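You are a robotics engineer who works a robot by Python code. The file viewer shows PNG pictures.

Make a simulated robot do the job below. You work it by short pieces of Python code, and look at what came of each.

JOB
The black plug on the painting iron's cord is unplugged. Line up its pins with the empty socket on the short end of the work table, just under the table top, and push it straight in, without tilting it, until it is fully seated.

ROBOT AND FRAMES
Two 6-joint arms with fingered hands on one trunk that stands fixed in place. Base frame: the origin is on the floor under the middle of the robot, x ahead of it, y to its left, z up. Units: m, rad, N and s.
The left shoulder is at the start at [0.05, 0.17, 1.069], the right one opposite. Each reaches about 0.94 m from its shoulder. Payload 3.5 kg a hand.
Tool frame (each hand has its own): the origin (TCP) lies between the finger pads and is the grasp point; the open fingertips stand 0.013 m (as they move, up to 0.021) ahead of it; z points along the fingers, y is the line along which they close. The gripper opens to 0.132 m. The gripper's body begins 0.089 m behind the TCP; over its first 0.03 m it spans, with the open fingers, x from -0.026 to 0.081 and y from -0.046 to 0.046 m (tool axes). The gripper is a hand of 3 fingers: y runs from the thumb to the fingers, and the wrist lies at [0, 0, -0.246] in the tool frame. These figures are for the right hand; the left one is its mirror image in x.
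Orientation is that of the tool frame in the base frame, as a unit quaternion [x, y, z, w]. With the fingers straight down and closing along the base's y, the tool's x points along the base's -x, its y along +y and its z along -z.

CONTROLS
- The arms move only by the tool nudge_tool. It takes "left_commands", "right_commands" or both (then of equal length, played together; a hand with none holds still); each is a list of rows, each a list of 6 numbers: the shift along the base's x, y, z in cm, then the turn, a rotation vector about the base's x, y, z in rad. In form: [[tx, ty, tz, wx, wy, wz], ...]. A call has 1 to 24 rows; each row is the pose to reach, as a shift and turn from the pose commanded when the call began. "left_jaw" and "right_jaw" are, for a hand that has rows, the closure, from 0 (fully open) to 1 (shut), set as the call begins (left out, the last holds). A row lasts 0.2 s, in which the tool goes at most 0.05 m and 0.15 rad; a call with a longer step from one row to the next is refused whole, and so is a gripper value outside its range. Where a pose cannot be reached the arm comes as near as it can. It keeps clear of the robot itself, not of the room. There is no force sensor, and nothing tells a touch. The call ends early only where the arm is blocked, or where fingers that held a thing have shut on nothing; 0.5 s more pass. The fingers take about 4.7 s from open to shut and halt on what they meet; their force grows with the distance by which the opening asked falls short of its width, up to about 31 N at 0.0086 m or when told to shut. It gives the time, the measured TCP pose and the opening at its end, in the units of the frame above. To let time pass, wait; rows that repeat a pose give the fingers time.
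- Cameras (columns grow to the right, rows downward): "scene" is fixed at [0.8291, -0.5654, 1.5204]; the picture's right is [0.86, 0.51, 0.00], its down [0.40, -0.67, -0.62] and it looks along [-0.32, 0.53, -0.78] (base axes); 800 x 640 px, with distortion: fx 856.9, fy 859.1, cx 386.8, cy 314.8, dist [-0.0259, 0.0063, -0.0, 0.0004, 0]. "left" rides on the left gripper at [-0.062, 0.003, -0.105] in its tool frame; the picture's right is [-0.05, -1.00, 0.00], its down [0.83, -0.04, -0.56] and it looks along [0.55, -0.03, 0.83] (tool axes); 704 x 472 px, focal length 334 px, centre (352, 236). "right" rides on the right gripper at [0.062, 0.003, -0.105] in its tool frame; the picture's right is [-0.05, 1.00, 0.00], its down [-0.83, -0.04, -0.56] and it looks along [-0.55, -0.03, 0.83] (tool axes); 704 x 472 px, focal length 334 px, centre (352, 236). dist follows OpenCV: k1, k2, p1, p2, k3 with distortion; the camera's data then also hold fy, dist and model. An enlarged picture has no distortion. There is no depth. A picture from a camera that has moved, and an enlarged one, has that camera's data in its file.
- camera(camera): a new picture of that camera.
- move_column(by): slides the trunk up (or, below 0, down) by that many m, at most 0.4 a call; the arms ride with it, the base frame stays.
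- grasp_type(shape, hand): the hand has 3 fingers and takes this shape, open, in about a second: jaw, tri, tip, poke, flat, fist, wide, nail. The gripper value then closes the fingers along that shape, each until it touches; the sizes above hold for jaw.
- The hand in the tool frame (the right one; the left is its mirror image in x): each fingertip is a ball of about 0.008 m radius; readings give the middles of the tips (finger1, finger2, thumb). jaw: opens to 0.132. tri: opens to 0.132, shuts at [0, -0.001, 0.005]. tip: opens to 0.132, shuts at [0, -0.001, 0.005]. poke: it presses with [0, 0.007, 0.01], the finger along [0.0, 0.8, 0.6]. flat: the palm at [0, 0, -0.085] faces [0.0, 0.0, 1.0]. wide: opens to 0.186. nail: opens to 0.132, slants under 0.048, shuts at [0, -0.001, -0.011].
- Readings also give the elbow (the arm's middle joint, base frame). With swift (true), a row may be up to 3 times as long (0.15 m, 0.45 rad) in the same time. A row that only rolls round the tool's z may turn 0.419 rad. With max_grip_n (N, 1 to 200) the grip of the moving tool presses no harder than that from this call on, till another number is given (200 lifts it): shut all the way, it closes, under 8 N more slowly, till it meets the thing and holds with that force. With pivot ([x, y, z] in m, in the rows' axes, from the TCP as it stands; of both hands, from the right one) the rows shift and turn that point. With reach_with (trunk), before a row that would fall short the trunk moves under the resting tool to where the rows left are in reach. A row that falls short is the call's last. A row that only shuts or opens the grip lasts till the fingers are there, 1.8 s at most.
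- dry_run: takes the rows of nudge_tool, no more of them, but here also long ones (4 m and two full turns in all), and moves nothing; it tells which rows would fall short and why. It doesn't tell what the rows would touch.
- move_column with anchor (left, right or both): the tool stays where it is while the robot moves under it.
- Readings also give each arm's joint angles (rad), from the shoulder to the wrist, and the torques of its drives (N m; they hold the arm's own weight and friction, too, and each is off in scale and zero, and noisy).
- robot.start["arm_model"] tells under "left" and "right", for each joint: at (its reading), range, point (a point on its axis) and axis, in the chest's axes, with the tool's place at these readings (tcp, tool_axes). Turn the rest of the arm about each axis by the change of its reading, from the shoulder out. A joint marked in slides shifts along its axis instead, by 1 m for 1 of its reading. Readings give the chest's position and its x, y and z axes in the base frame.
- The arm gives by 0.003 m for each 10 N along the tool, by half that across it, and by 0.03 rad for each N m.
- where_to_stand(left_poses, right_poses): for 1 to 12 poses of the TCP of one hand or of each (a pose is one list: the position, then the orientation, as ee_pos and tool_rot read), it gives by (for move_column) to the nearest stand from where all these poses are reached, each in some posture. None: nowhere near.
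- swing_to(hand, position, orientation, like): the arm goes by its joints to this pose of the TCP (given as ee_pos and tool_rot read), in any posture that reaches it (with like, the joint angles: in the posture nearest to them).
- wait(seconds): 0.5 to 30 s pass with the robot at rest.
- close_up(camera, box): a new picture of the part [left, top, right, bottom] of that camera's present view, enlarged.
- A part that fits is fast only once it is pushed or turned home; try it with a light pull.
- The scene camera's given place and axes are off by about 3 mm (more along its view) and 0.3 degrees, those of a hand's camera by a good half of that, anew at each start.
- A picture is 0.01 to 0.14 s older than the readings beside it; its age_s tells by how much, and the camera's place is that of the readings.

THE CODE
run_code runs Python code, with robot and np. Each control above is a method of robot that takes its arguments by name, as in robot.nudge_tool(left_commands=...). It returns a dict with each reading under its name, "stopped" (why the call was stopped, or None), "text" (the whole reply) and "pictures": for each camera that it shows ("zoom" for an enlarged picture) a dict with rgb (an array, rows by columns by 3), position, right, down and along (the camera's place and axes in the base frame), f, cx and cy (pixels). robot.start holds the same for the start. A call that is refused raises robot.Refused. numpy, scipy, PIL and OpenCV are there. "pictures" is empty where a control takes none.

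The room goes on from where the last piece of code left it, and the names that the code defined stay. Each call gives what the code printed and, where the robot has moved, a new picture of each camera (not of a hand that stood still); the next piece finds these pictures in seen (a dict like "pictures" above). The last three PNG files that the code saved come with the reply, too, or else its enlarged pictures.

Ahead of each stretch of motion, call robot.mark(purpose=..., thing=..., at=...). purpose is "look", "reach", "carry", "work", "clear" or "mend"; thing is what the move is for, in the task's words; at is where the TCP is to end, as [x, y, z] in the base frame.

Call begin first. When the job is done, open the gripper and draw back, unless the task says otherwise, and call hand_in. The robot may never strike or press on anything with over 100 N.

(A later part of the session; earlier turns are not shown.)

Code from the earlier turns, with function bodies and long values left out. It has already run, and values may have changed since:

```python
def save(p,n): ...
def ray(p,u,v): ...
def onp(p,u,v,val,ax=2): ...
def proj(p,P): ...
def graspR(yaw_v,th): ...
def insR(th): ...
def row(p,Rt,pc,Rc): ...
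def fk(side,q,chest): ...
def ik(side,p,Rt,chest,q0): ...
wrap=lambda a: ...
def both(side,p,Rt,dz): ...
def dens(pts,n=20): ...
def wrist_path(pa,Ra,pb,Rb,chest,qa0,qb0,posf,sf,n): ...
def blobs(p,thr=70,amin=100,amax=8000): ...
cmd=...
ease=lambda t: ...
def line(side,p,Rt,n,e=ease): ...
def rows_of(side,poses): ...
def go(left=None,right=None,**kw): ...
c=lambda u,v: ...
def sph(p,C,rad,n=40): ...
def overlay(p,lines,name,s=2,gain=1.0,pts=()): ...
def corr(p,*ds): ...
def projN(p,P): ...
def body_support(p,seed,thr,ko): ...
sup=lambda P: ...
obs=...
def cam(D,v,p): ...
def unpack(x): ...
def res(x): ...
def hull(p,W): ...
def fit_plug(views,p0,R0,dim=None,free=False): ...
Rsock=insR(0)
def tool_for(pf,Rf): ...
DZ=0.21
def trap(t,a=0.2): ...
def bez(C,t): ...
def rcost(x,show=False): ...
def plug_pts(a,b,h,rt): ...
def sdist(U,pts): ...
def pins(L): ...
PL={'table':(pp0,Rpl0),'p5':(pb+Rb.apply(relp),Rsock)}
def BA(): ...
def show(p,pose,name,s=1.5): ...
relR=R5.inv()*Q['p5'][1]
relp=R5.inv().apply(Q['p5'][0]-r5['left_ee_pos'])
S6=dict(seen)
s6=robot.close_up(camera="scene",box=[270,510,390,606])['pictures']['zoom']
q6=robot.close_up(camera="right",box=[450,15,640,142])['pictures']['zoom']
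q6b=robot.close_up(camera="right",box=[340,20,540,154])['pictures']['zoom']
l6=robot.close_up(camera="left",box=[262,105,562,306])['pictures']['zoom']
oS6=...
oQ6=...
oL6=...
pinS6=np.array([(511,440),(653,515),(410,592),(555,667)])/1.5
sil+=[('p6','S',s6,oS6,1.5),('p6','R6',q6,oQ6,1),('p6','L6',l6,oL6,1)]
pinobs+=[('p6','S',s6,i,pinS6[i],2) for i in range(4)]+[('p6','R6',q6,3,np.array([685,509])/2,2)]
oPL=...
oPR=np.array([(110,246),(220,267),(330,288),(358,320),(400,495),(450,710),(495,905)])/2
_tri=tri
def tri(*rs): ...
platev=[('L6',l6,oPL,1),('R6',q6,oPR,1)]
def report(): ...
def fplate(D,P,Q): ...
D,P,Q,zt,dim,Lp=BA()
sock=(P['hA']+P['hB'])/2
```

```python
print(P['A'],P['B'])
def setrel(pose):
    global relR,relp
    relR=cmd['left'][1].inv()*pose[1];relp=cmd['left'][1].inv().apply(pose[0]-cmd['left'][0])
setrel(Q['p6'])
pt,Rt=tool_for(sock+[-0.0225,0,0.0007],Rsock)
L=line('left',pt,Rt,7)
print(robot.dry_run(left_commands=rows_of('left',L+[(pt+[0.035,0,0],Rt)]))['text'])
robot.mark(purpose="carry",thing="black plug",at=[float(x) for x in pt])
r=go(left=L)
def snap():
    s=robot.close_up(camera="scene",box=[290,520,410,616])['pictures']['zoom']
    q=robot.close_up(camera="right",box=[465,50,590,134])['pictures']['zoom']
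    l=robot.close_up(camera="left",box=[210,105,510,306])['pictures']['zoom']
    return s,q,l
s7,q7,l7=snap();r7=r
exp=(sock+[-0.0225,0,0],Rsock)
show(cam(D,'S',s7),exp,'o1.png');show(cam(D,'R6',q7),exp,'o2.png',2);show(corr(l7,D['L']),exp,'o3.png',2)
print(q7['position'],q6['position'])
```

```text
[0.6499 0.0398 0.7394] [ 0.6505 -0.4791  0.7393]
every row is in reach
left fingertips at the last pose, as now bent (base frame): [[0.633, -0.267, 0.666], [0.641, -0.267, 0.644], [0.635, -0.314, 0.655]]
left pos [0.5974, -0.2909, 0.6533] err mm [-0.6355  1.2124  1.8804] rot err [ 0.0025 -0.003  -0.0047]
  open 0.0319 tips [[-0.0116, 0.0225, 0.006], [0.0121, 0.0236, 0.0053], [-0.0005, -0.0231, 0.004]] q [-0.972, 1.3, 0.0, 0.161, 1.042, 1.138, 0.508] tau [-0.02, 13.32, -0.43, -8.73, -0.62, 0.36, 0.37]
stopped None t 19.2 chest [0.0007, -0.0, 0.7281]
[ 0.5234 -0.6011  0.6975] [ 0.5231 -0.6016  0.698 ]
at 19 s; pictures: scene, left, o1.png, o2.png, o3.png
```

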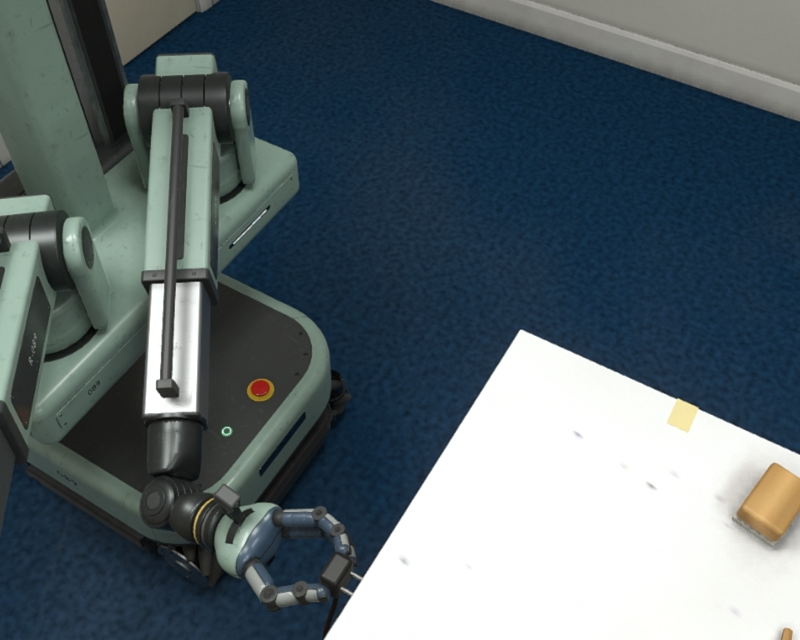

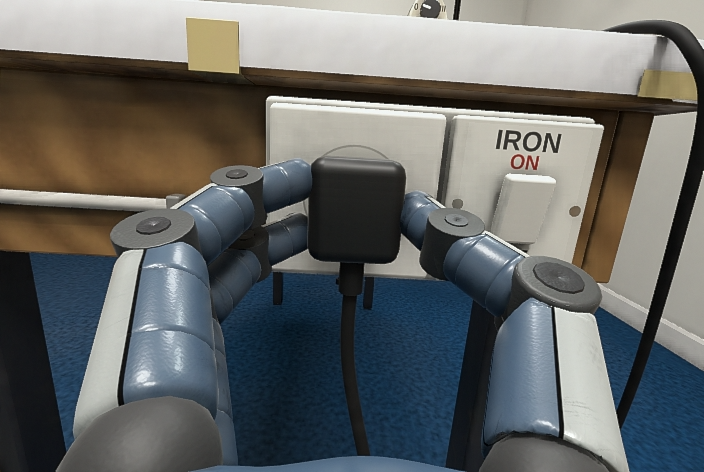

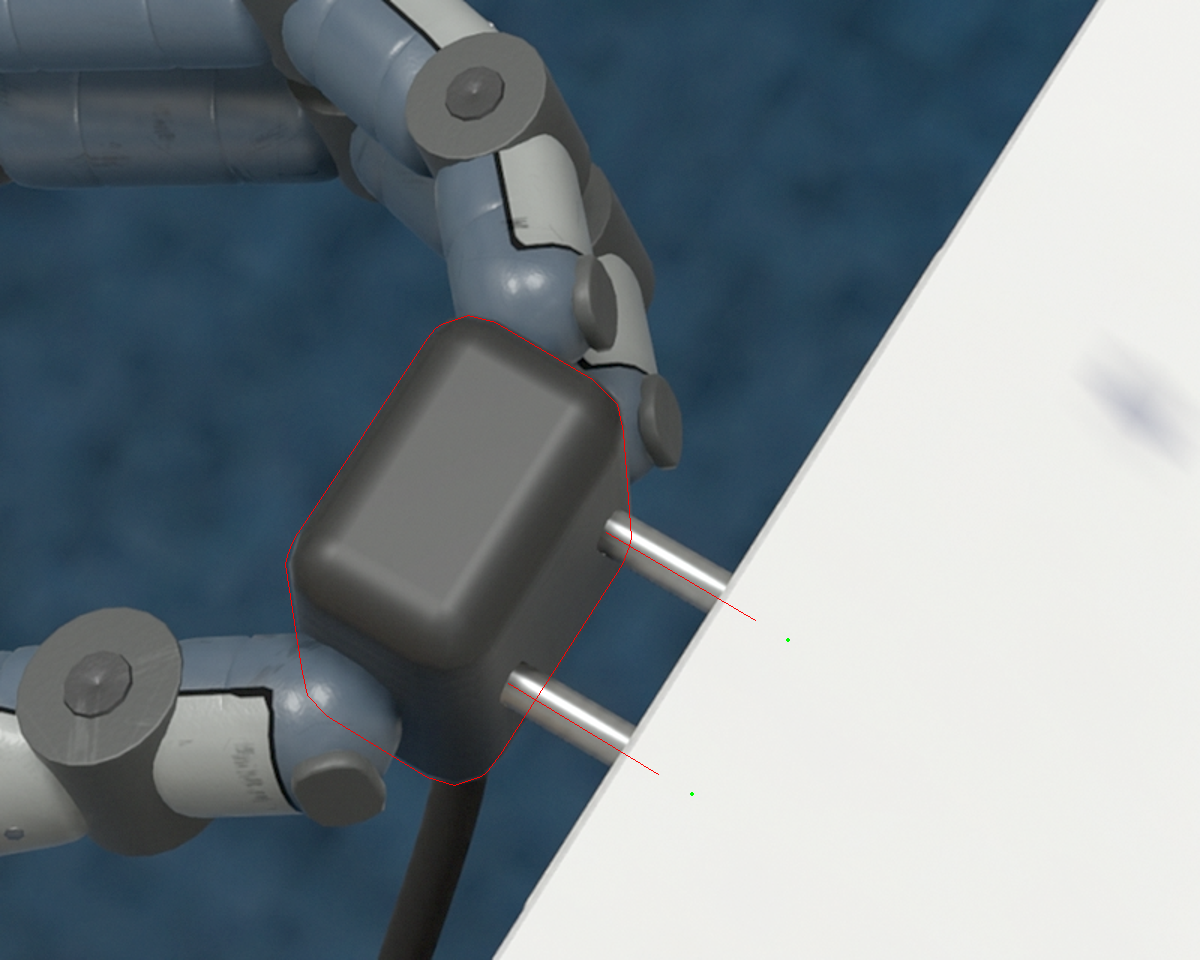

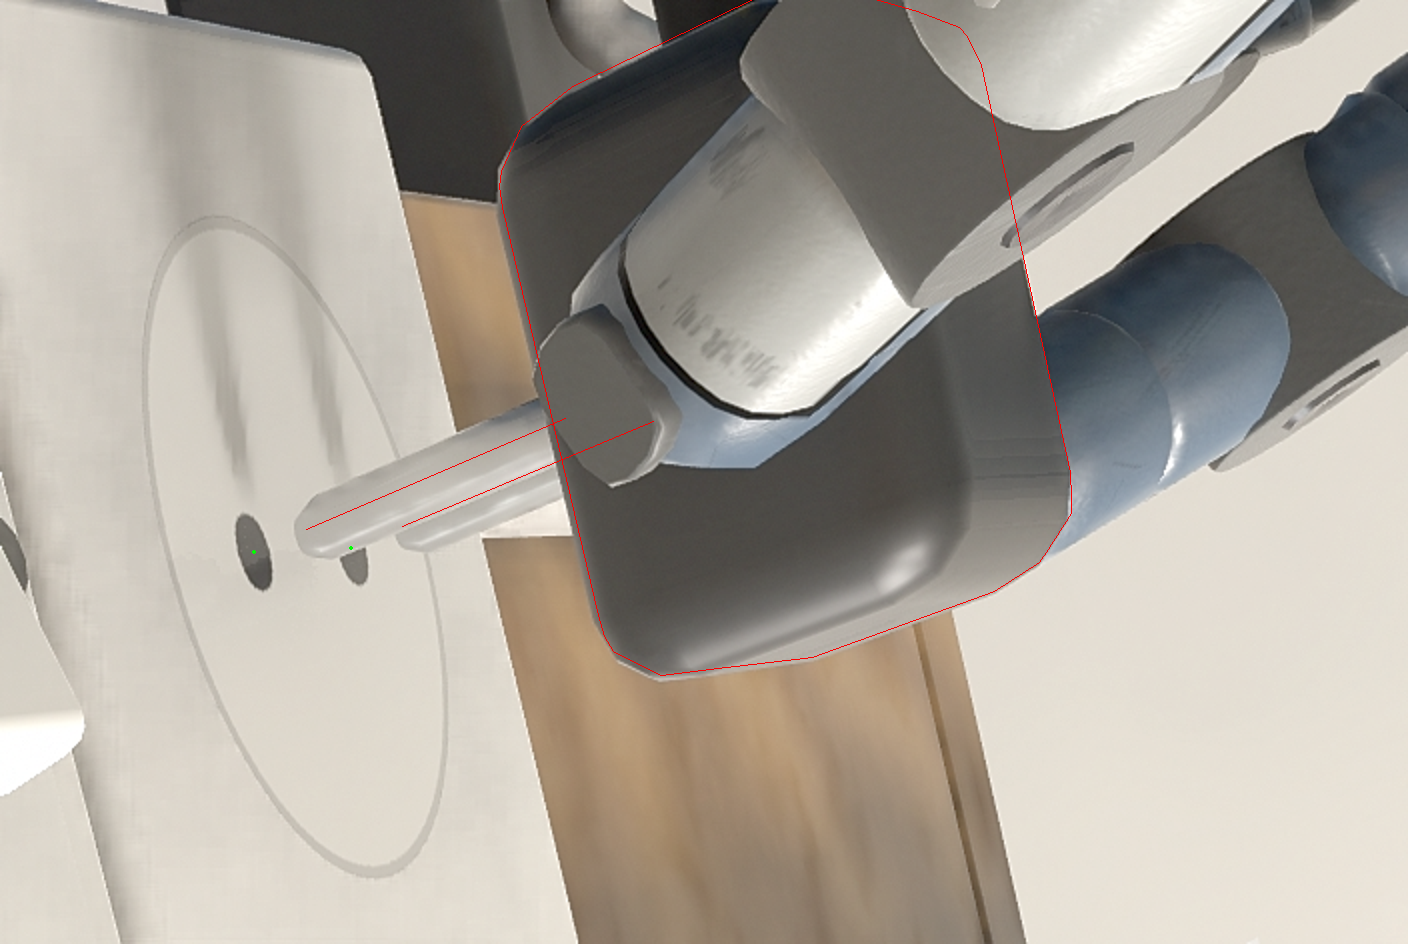

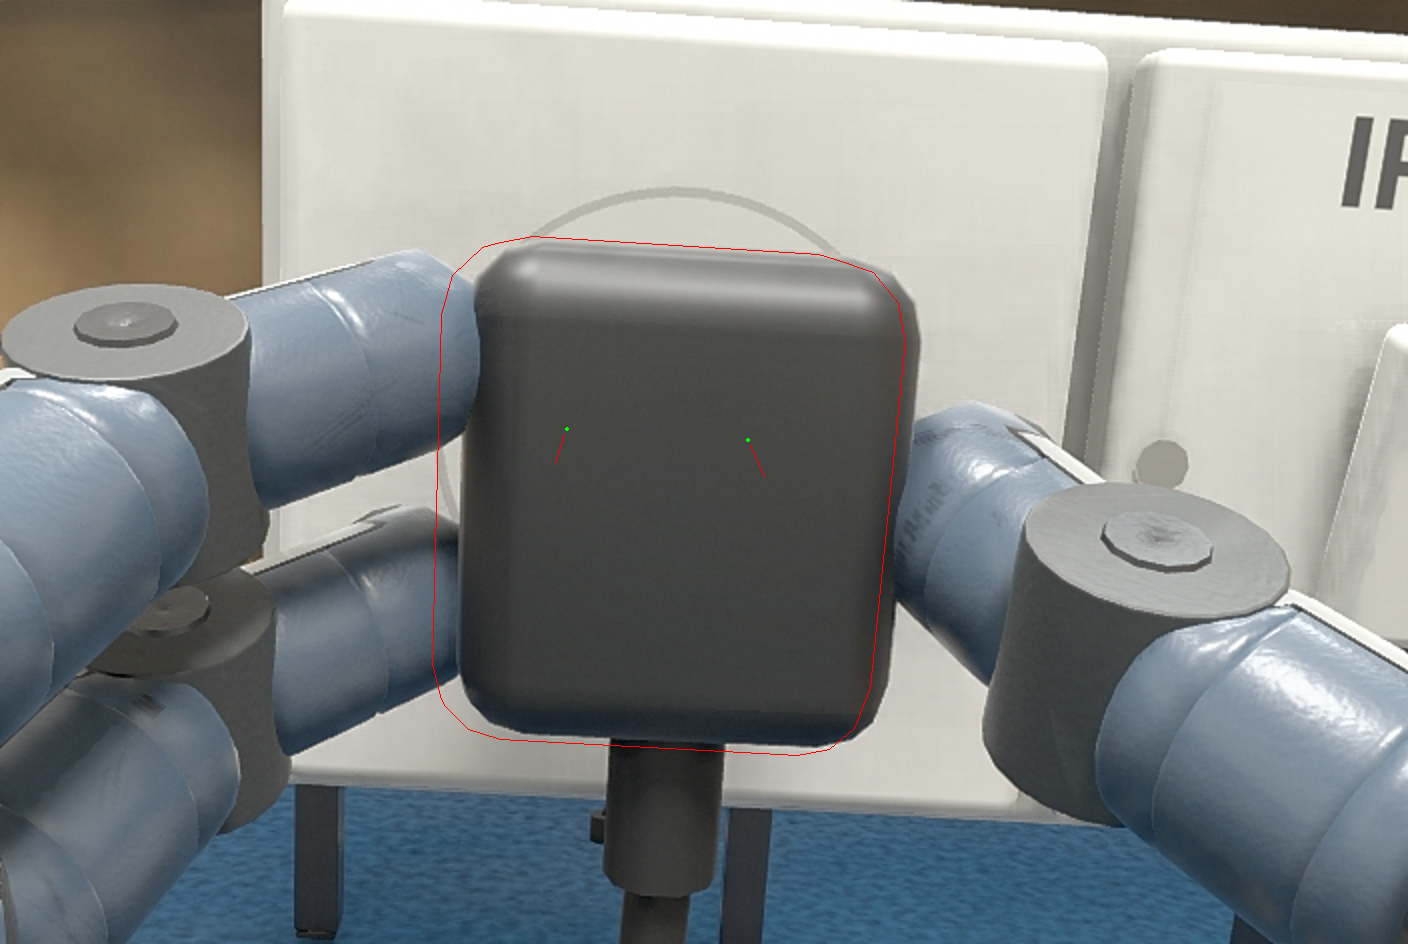

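```python
p7,R7=cmd['left']
robot.mark(purpose="work",thing="black plug",at=[float(x) for x in p7+[0.0225,0,0]])
r=go(left=line('left',p7+[0.011,0,-0.0002],R7,6))
def look(dx):
    s,q,l=snap()
    q=dict(q)
    for k in ('position','right','down','along'): q[k]=q6[k]
    exp=(sock+[dx,0,0],Rsock)
    show(cam(D,'S',s),exp,'o1.png');show(cam(D,'R6',q),exp,'o2.png',2);overlay(l,[],'o3.png',s=2,gain=1.5)
    return s,q,l
s8,q8,l8=look(-0.0115)
```

```text
left pos [0.6067, -0.2911, 0.6531] err mm [-2.3355  1.0124  1.8804] rot err [ 0.0037 -0.003  -0.0031]
  open 0.0319 tips [[-0.0116, 0.0225, 0.006], [0.0121, 0.0236, 0.0053], [-0.0005, -0.0231, 0.004]] q [-0.958, 1.304, 0.0, 0.166, 1.038, 1.124, 0.511] tau [2.17, 14.32, -0.76, -5.11, -0.65, 0.14, 0.54]
stopped None t 20.6 chest [0.0005, -0.0, 0.7281]
at 21 s; pictures: scene, left, o1.png, o2.png, o3.png
```

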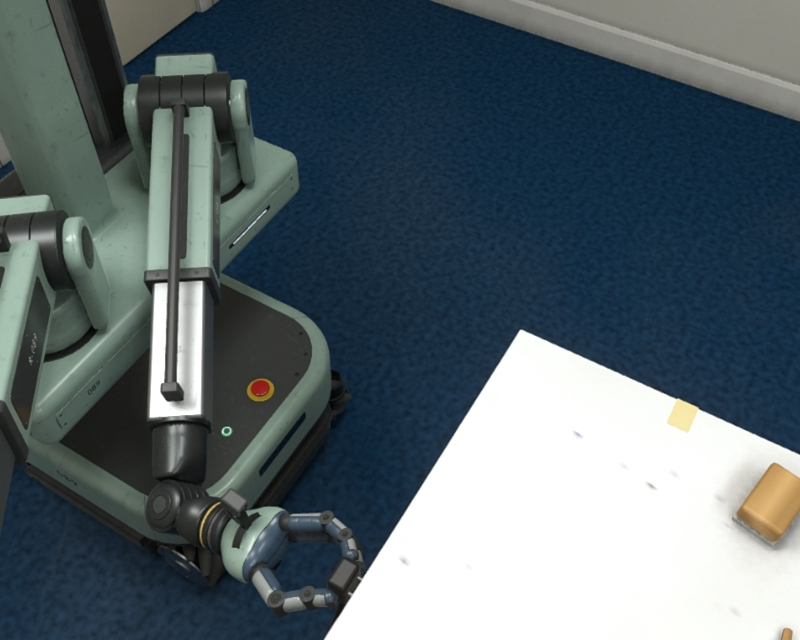

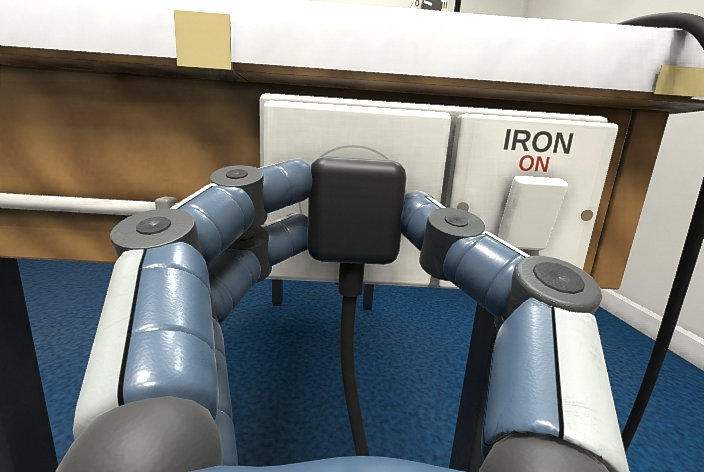

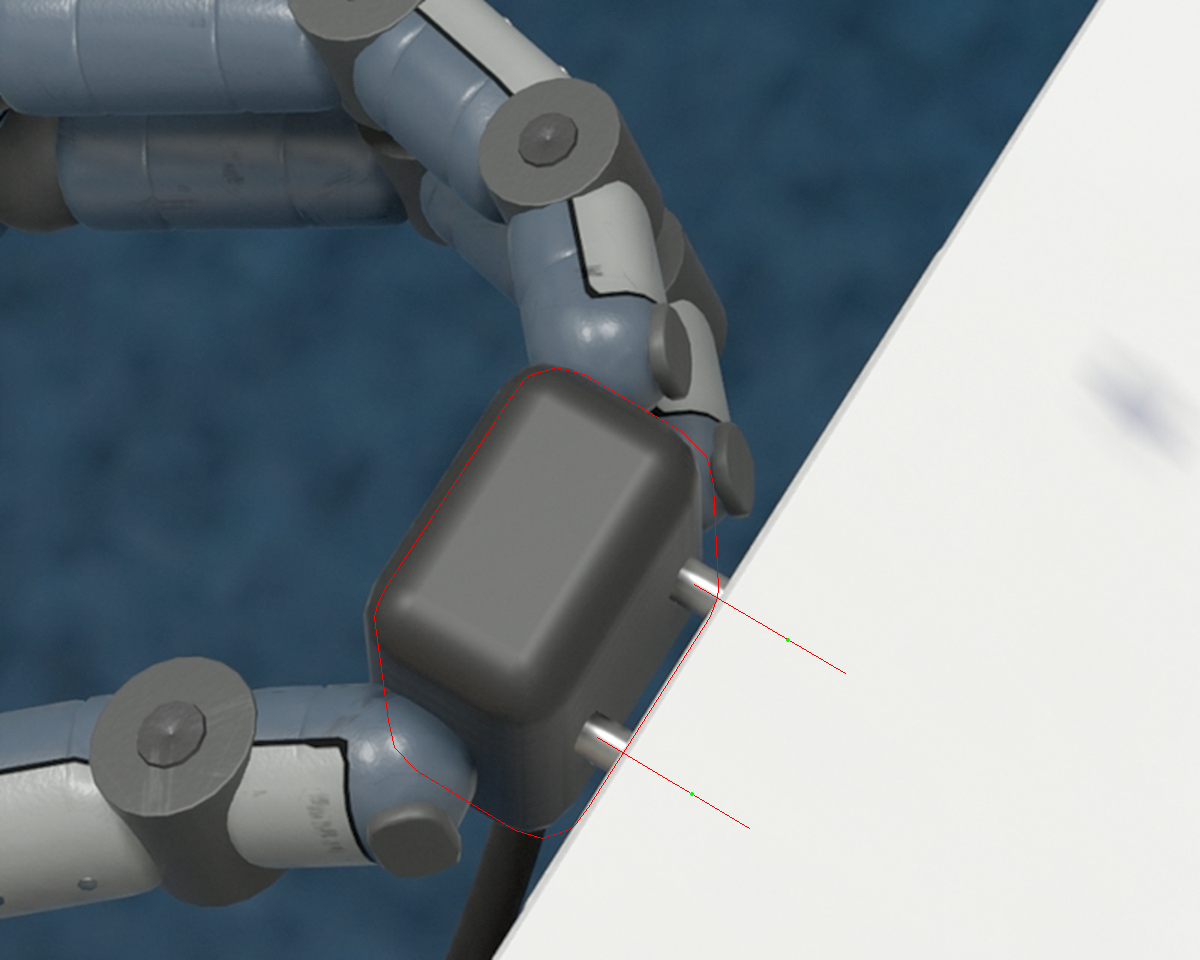

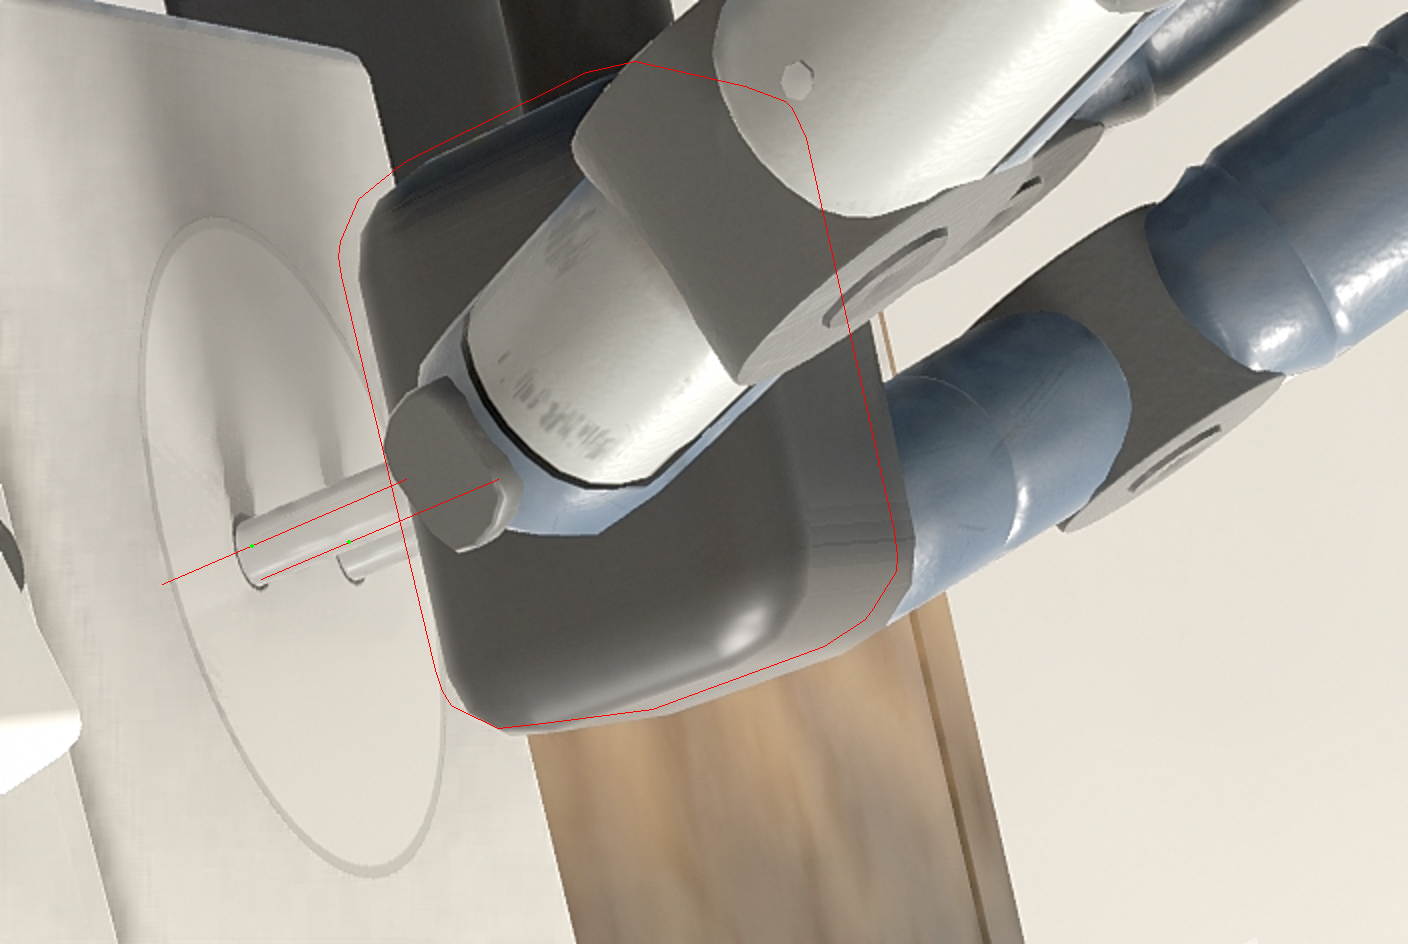

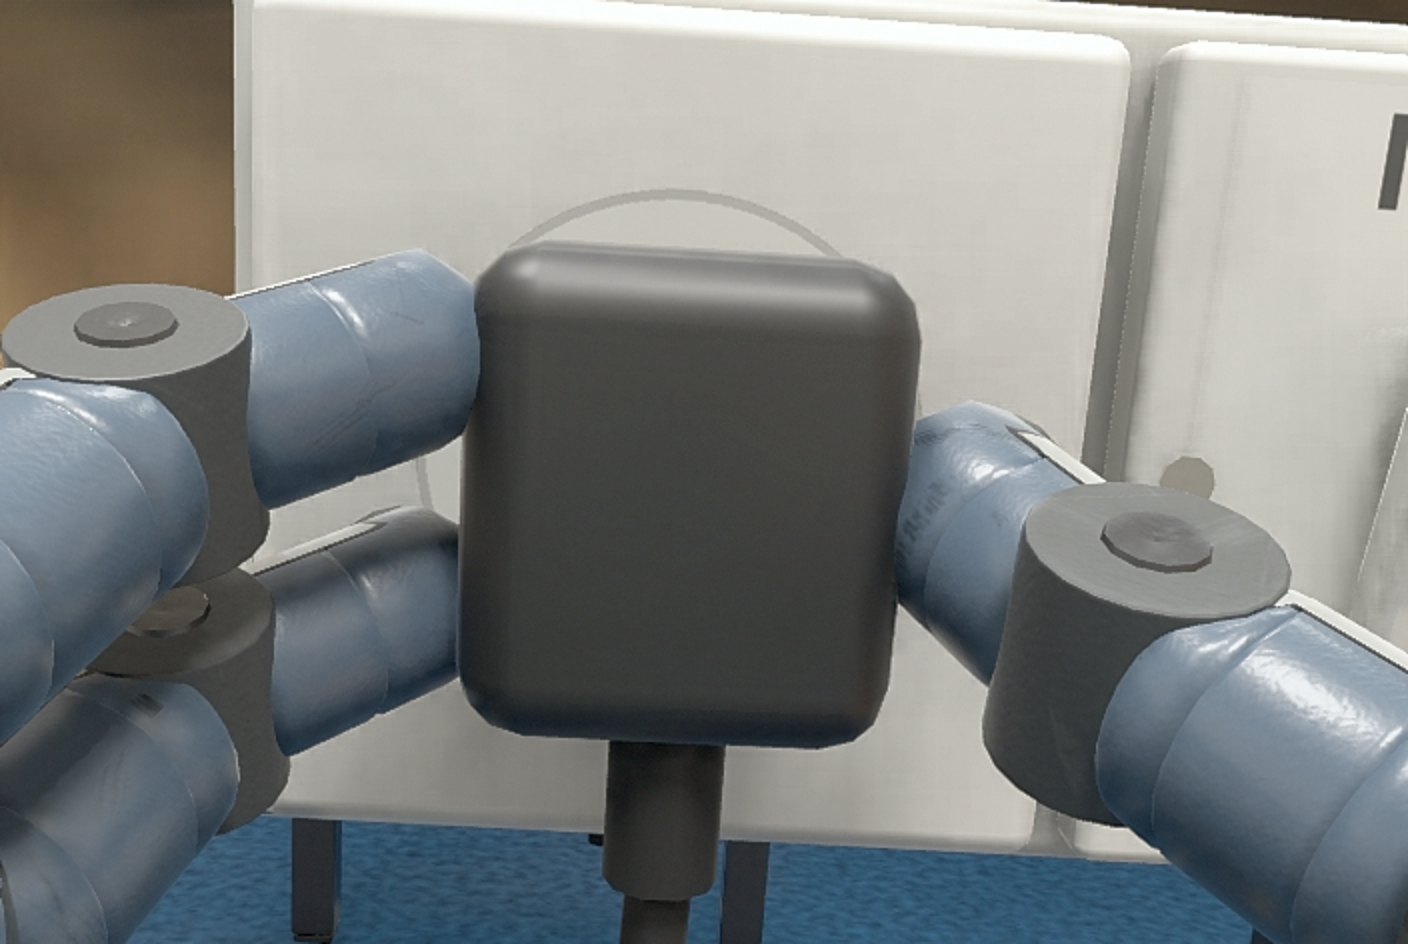

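```python
robot.mark(purpose="work",thing="black plug",at=[float(x) for x in p7+[0.0225,0,0]])
r=go(left=line('left',p7+[0.0285,0,0.0005],R7,8))
s9,q9,l9=look(0.0)
```

```text
left pos [0.6163, -0.2905, 0.6549] err mm [-10.2355   1.6124   2.9804] rot err [ 0.0032 -0.0029 -0.0003]
  open 0.0323 tips [[-0.0116, 0.0225, 0.006], [0.0122, 0.0225, 0.0049], [-0.0008, -0.0229, 0.0036]] q [-0.944, 1.304, 0.0, 0.171, 1.03, 1.114, 0.517] tau [6.78, 15.73, -0.6, 4.73, -0.23, -0.76, 0.58]
stopped None t 22.3 chest [-0.0005, -0.0005, 0.7294]
at 22 s; pictures: scene, left, o1.png, o2.png, o3.png
```

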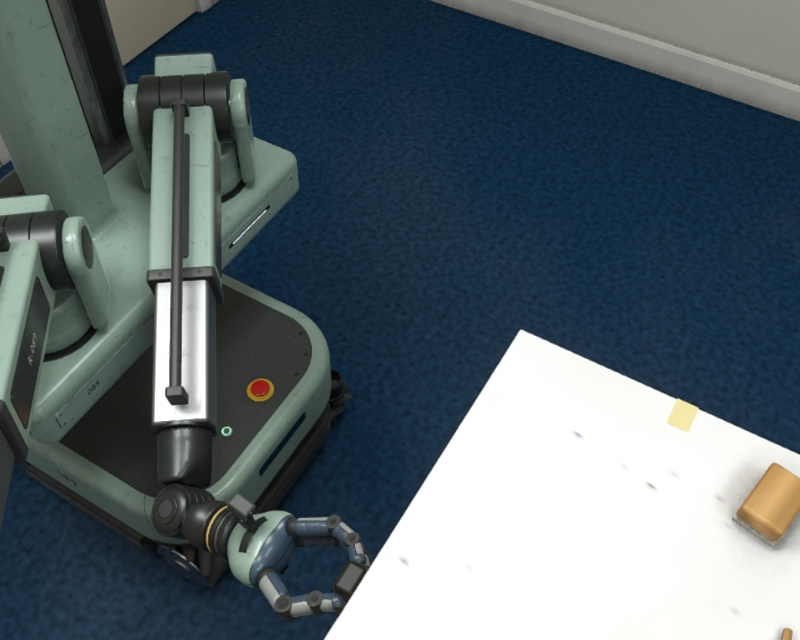

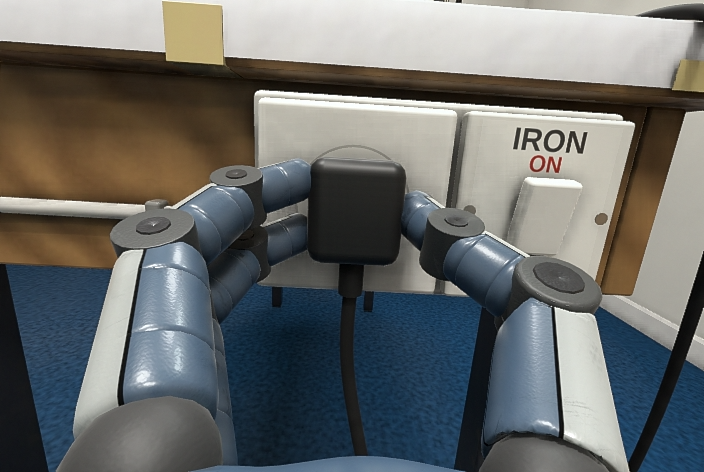

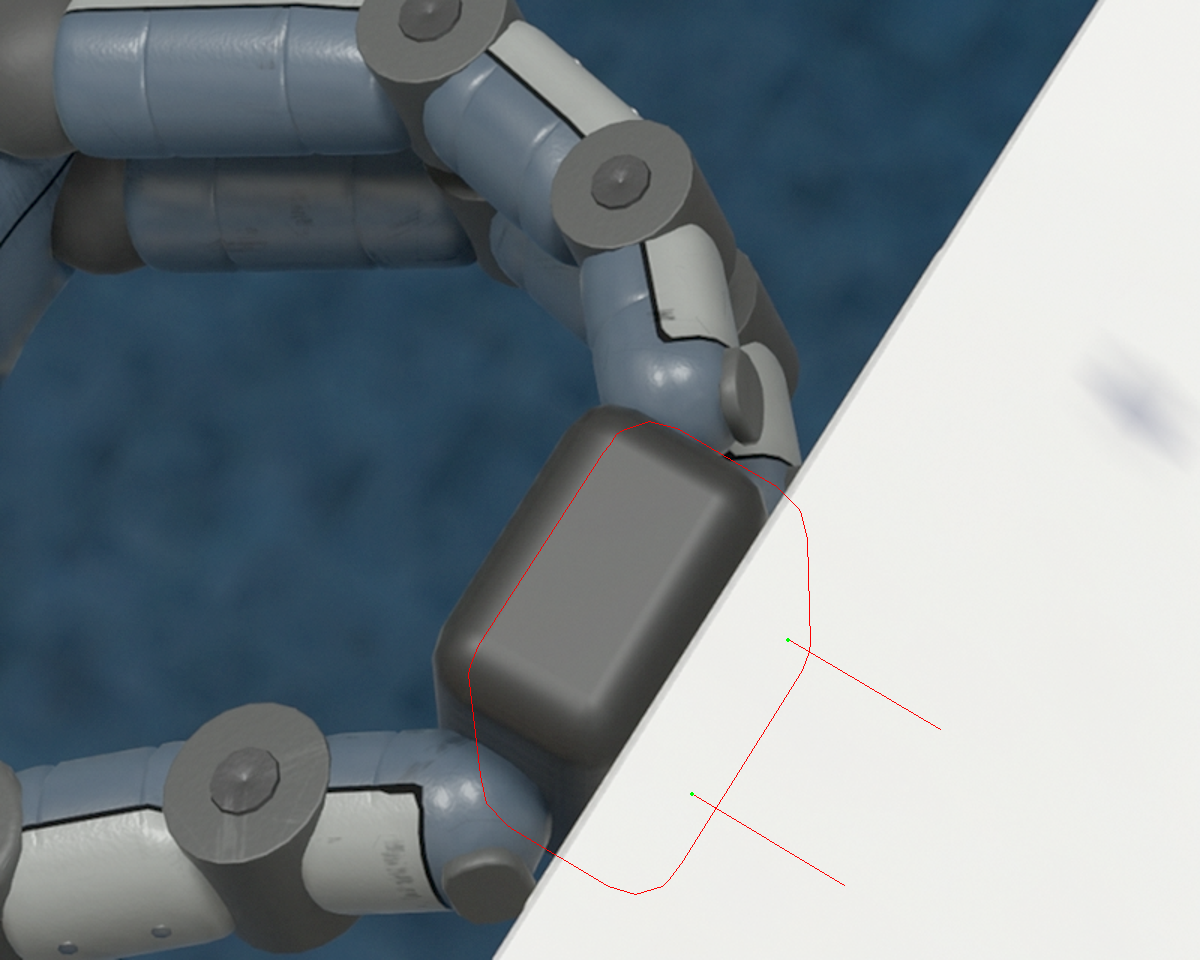

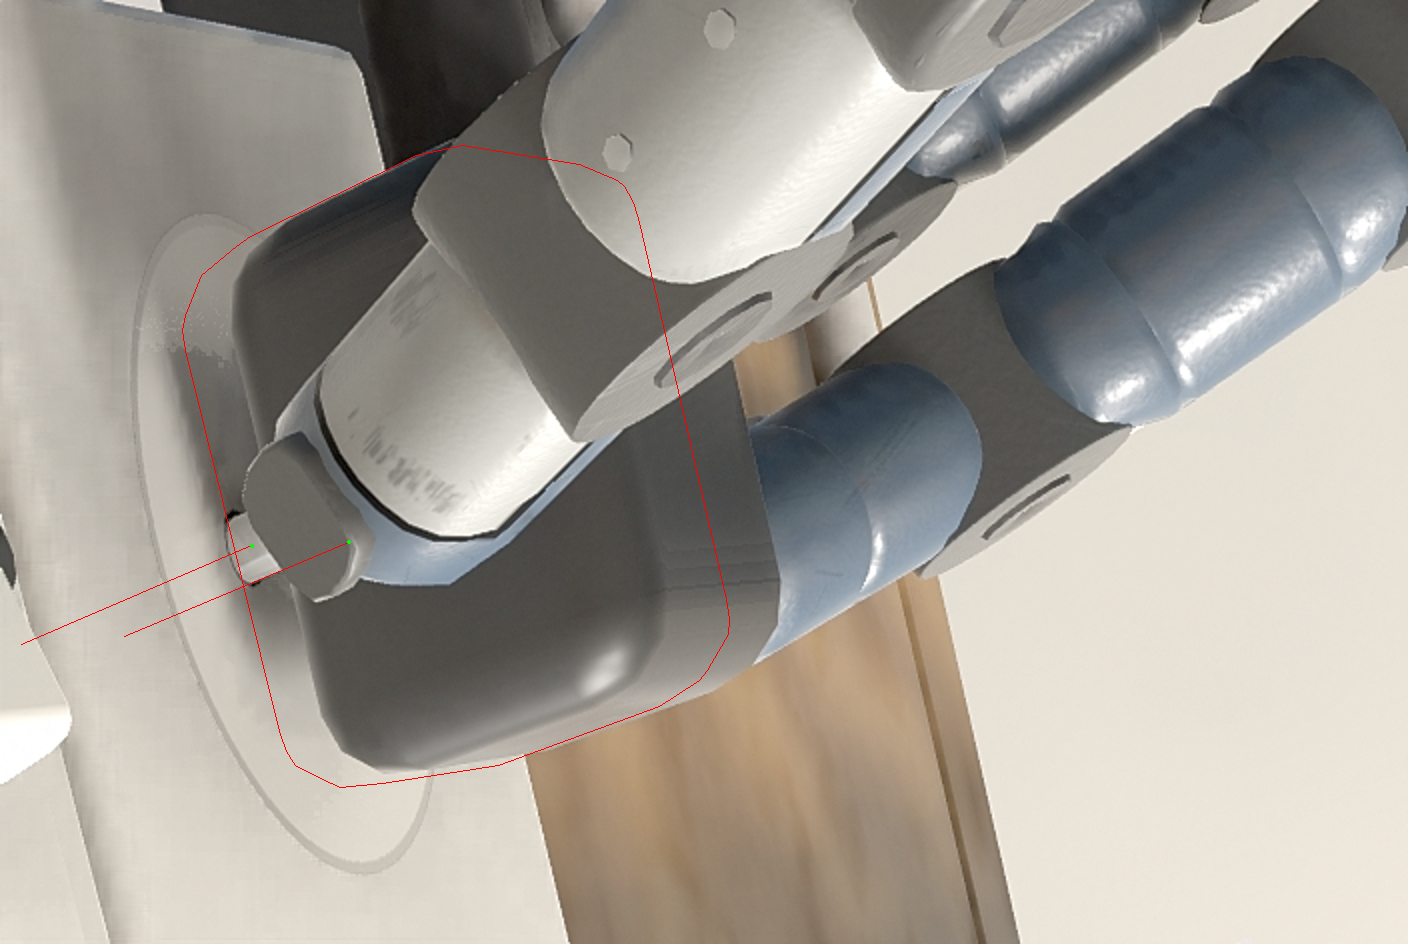

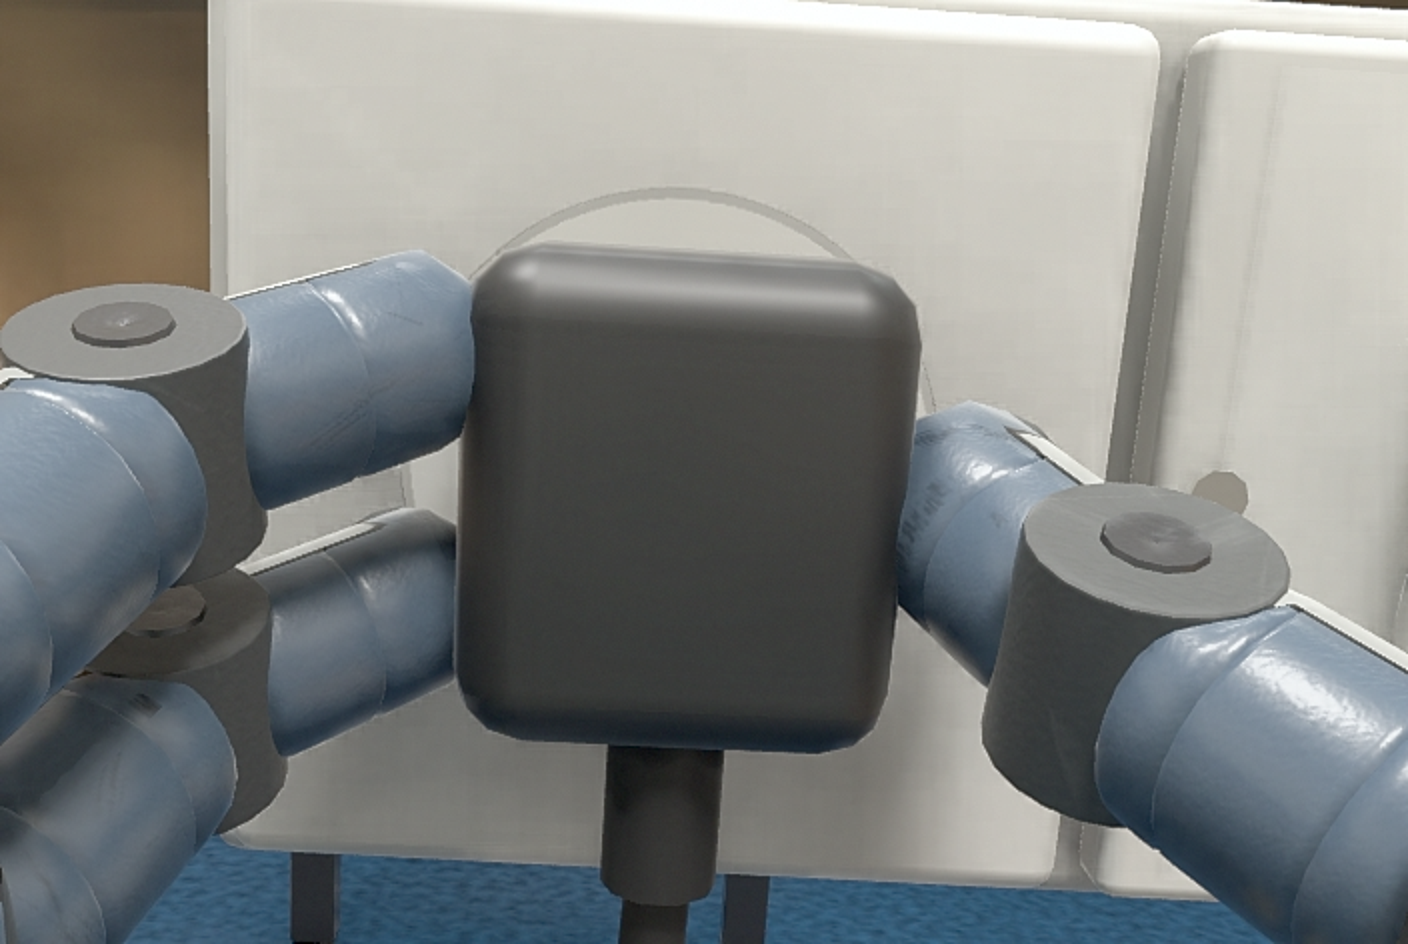

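```python
robot.mark(purpose="work",thing="black plug",at=[float(x) for x in p7+[0.0225,0,0]])
r=go(left=line('left',p7+[0.039,0.0004,0.0002],R7,6))
s10,q10,l10=look(0.0)
```

```text
left pos [0.6214, -0.2906, 0.6544] err mm [-15.6355   1.1124   2.7804] rot err [ 0.0034 -0.0057  0.0069]
  open 0.0345 tips [[-0.0118, 0.0242, 0.0054], [0.0118, 0.0251, 0.0039], [0.0003, -0.0227, 0.0024]] q [-0.939, 1.306, 0.0, 0.178, 1.031, 1.114, 0.515] tau [13.01, 15.83, -0.85, 13.79, 0.76, -1.82, 0.58]
stopped None t 23.9 chest [-0.002, -0.001, 0.7275]
at 24 s; pictures: scene, left, o1.png, o2.png, o3.png
```

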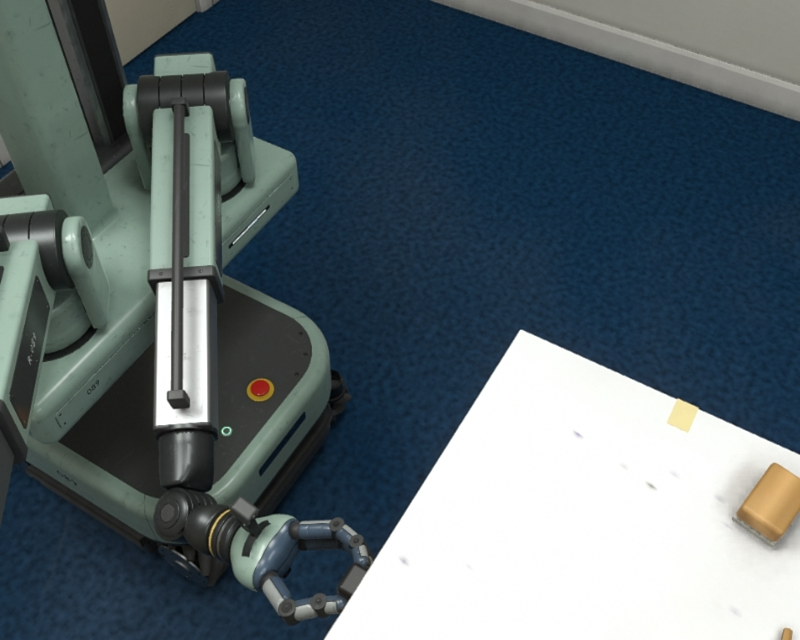

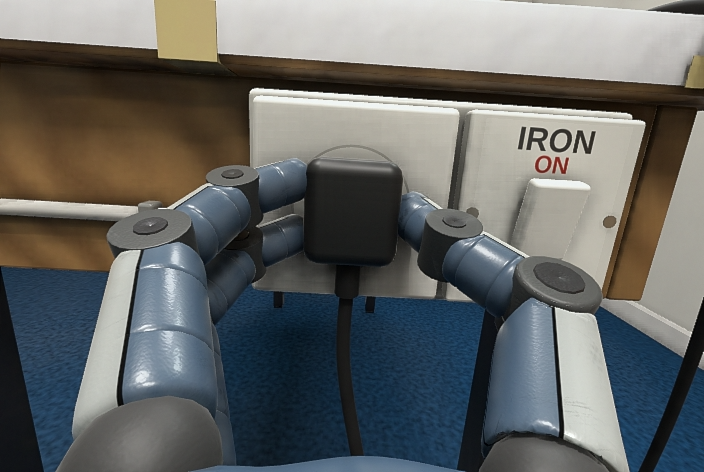

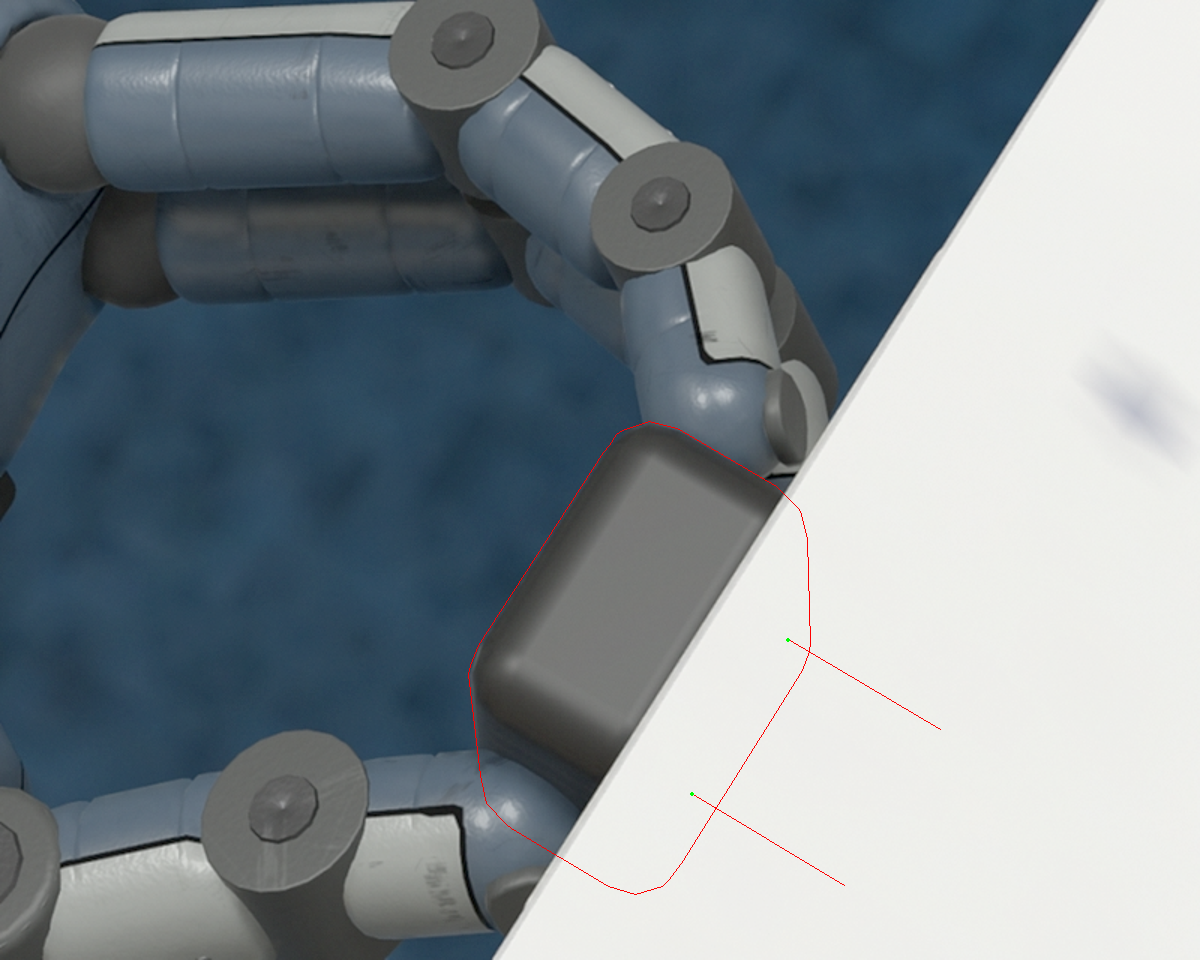

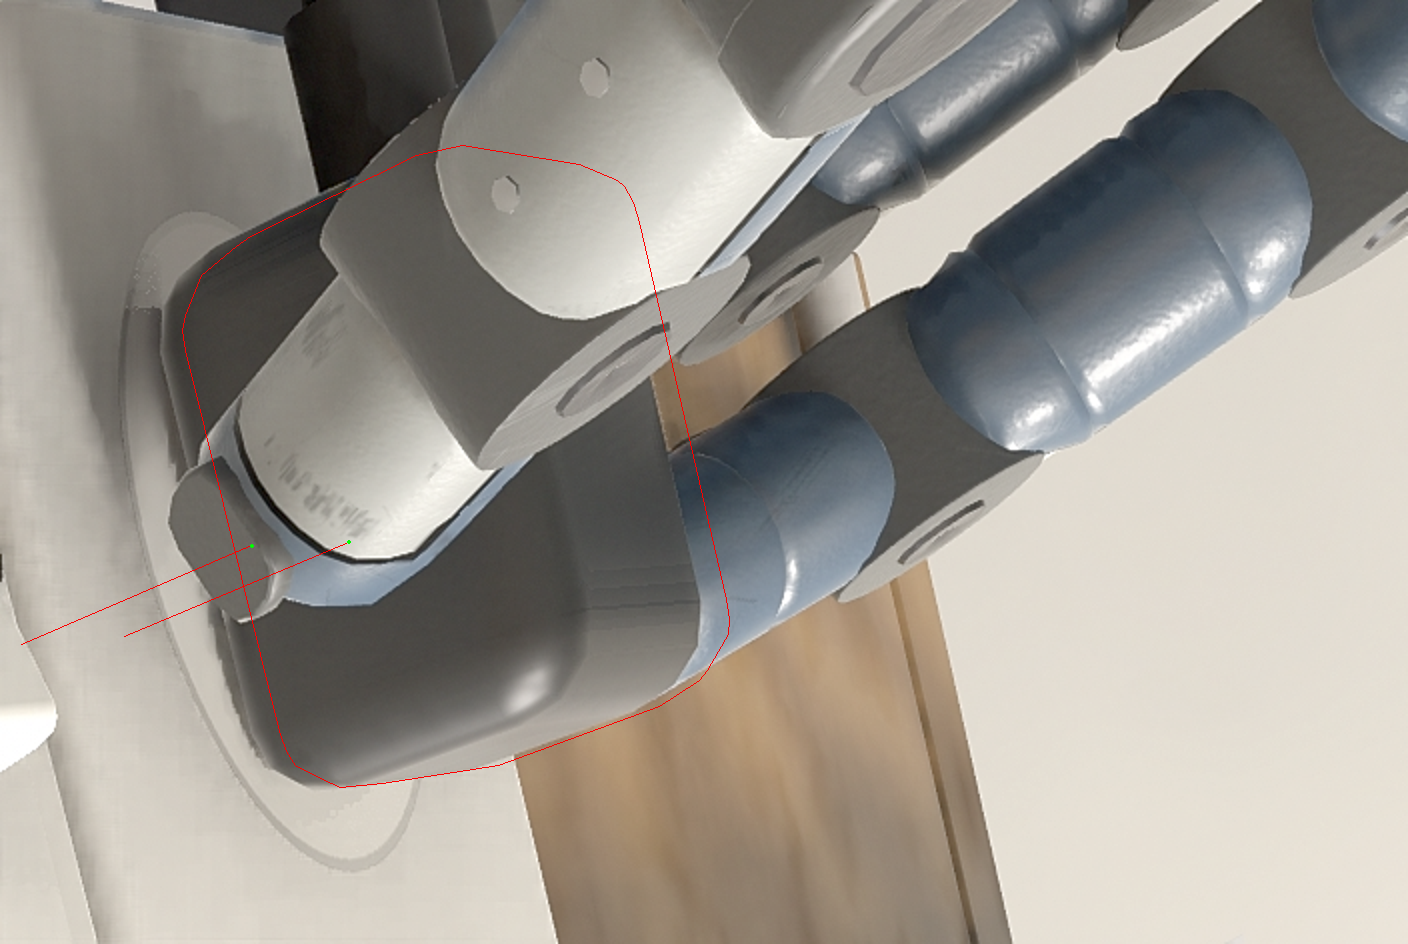

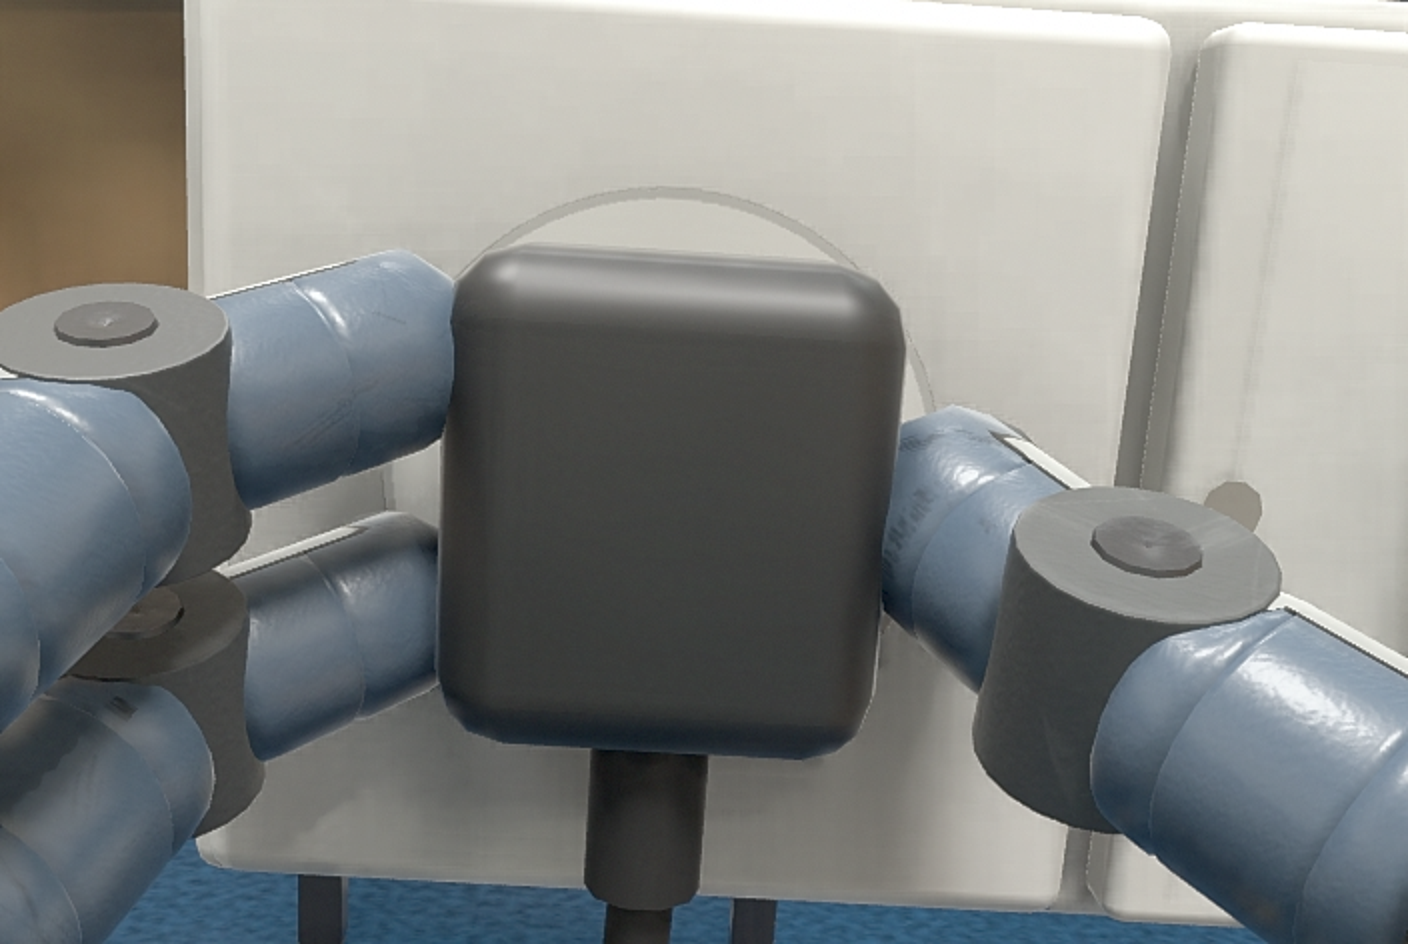

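```python
robot.mark(purpose="work",thing="black plug",at=[float(x) for x in p7+[0.0225,0,0]])
r=go(left=line('left',p7+[0.0205,0,0.0],R7,6))
s11,q11,l11=look(0.0)
```

```text
left pos [0.6203, -0.291, 0.6544] err mm [1.7645 1.1124 2.9804] rot err [ 0.0016 -0.0013  0.0009]
  open 0.0332 tips [[-0.0118, 0.0242, 0.0054], [0.0119, 0.0237, 0.0041], [-0.0002, -0.0224, 0.0032]] q [-0.941, 1.307, 0.0, 0.173, 1.031, 1.11, 0.518] tau [-0.72, 13.61, -0.95, -12.92, -0.69, 1.11, 0.42]
stopped None t 25.4 chest [-0.0005, -0.0013, 0.7286]
at 25 s; pictures: scene, o1.png, o2.png, o3.png
```

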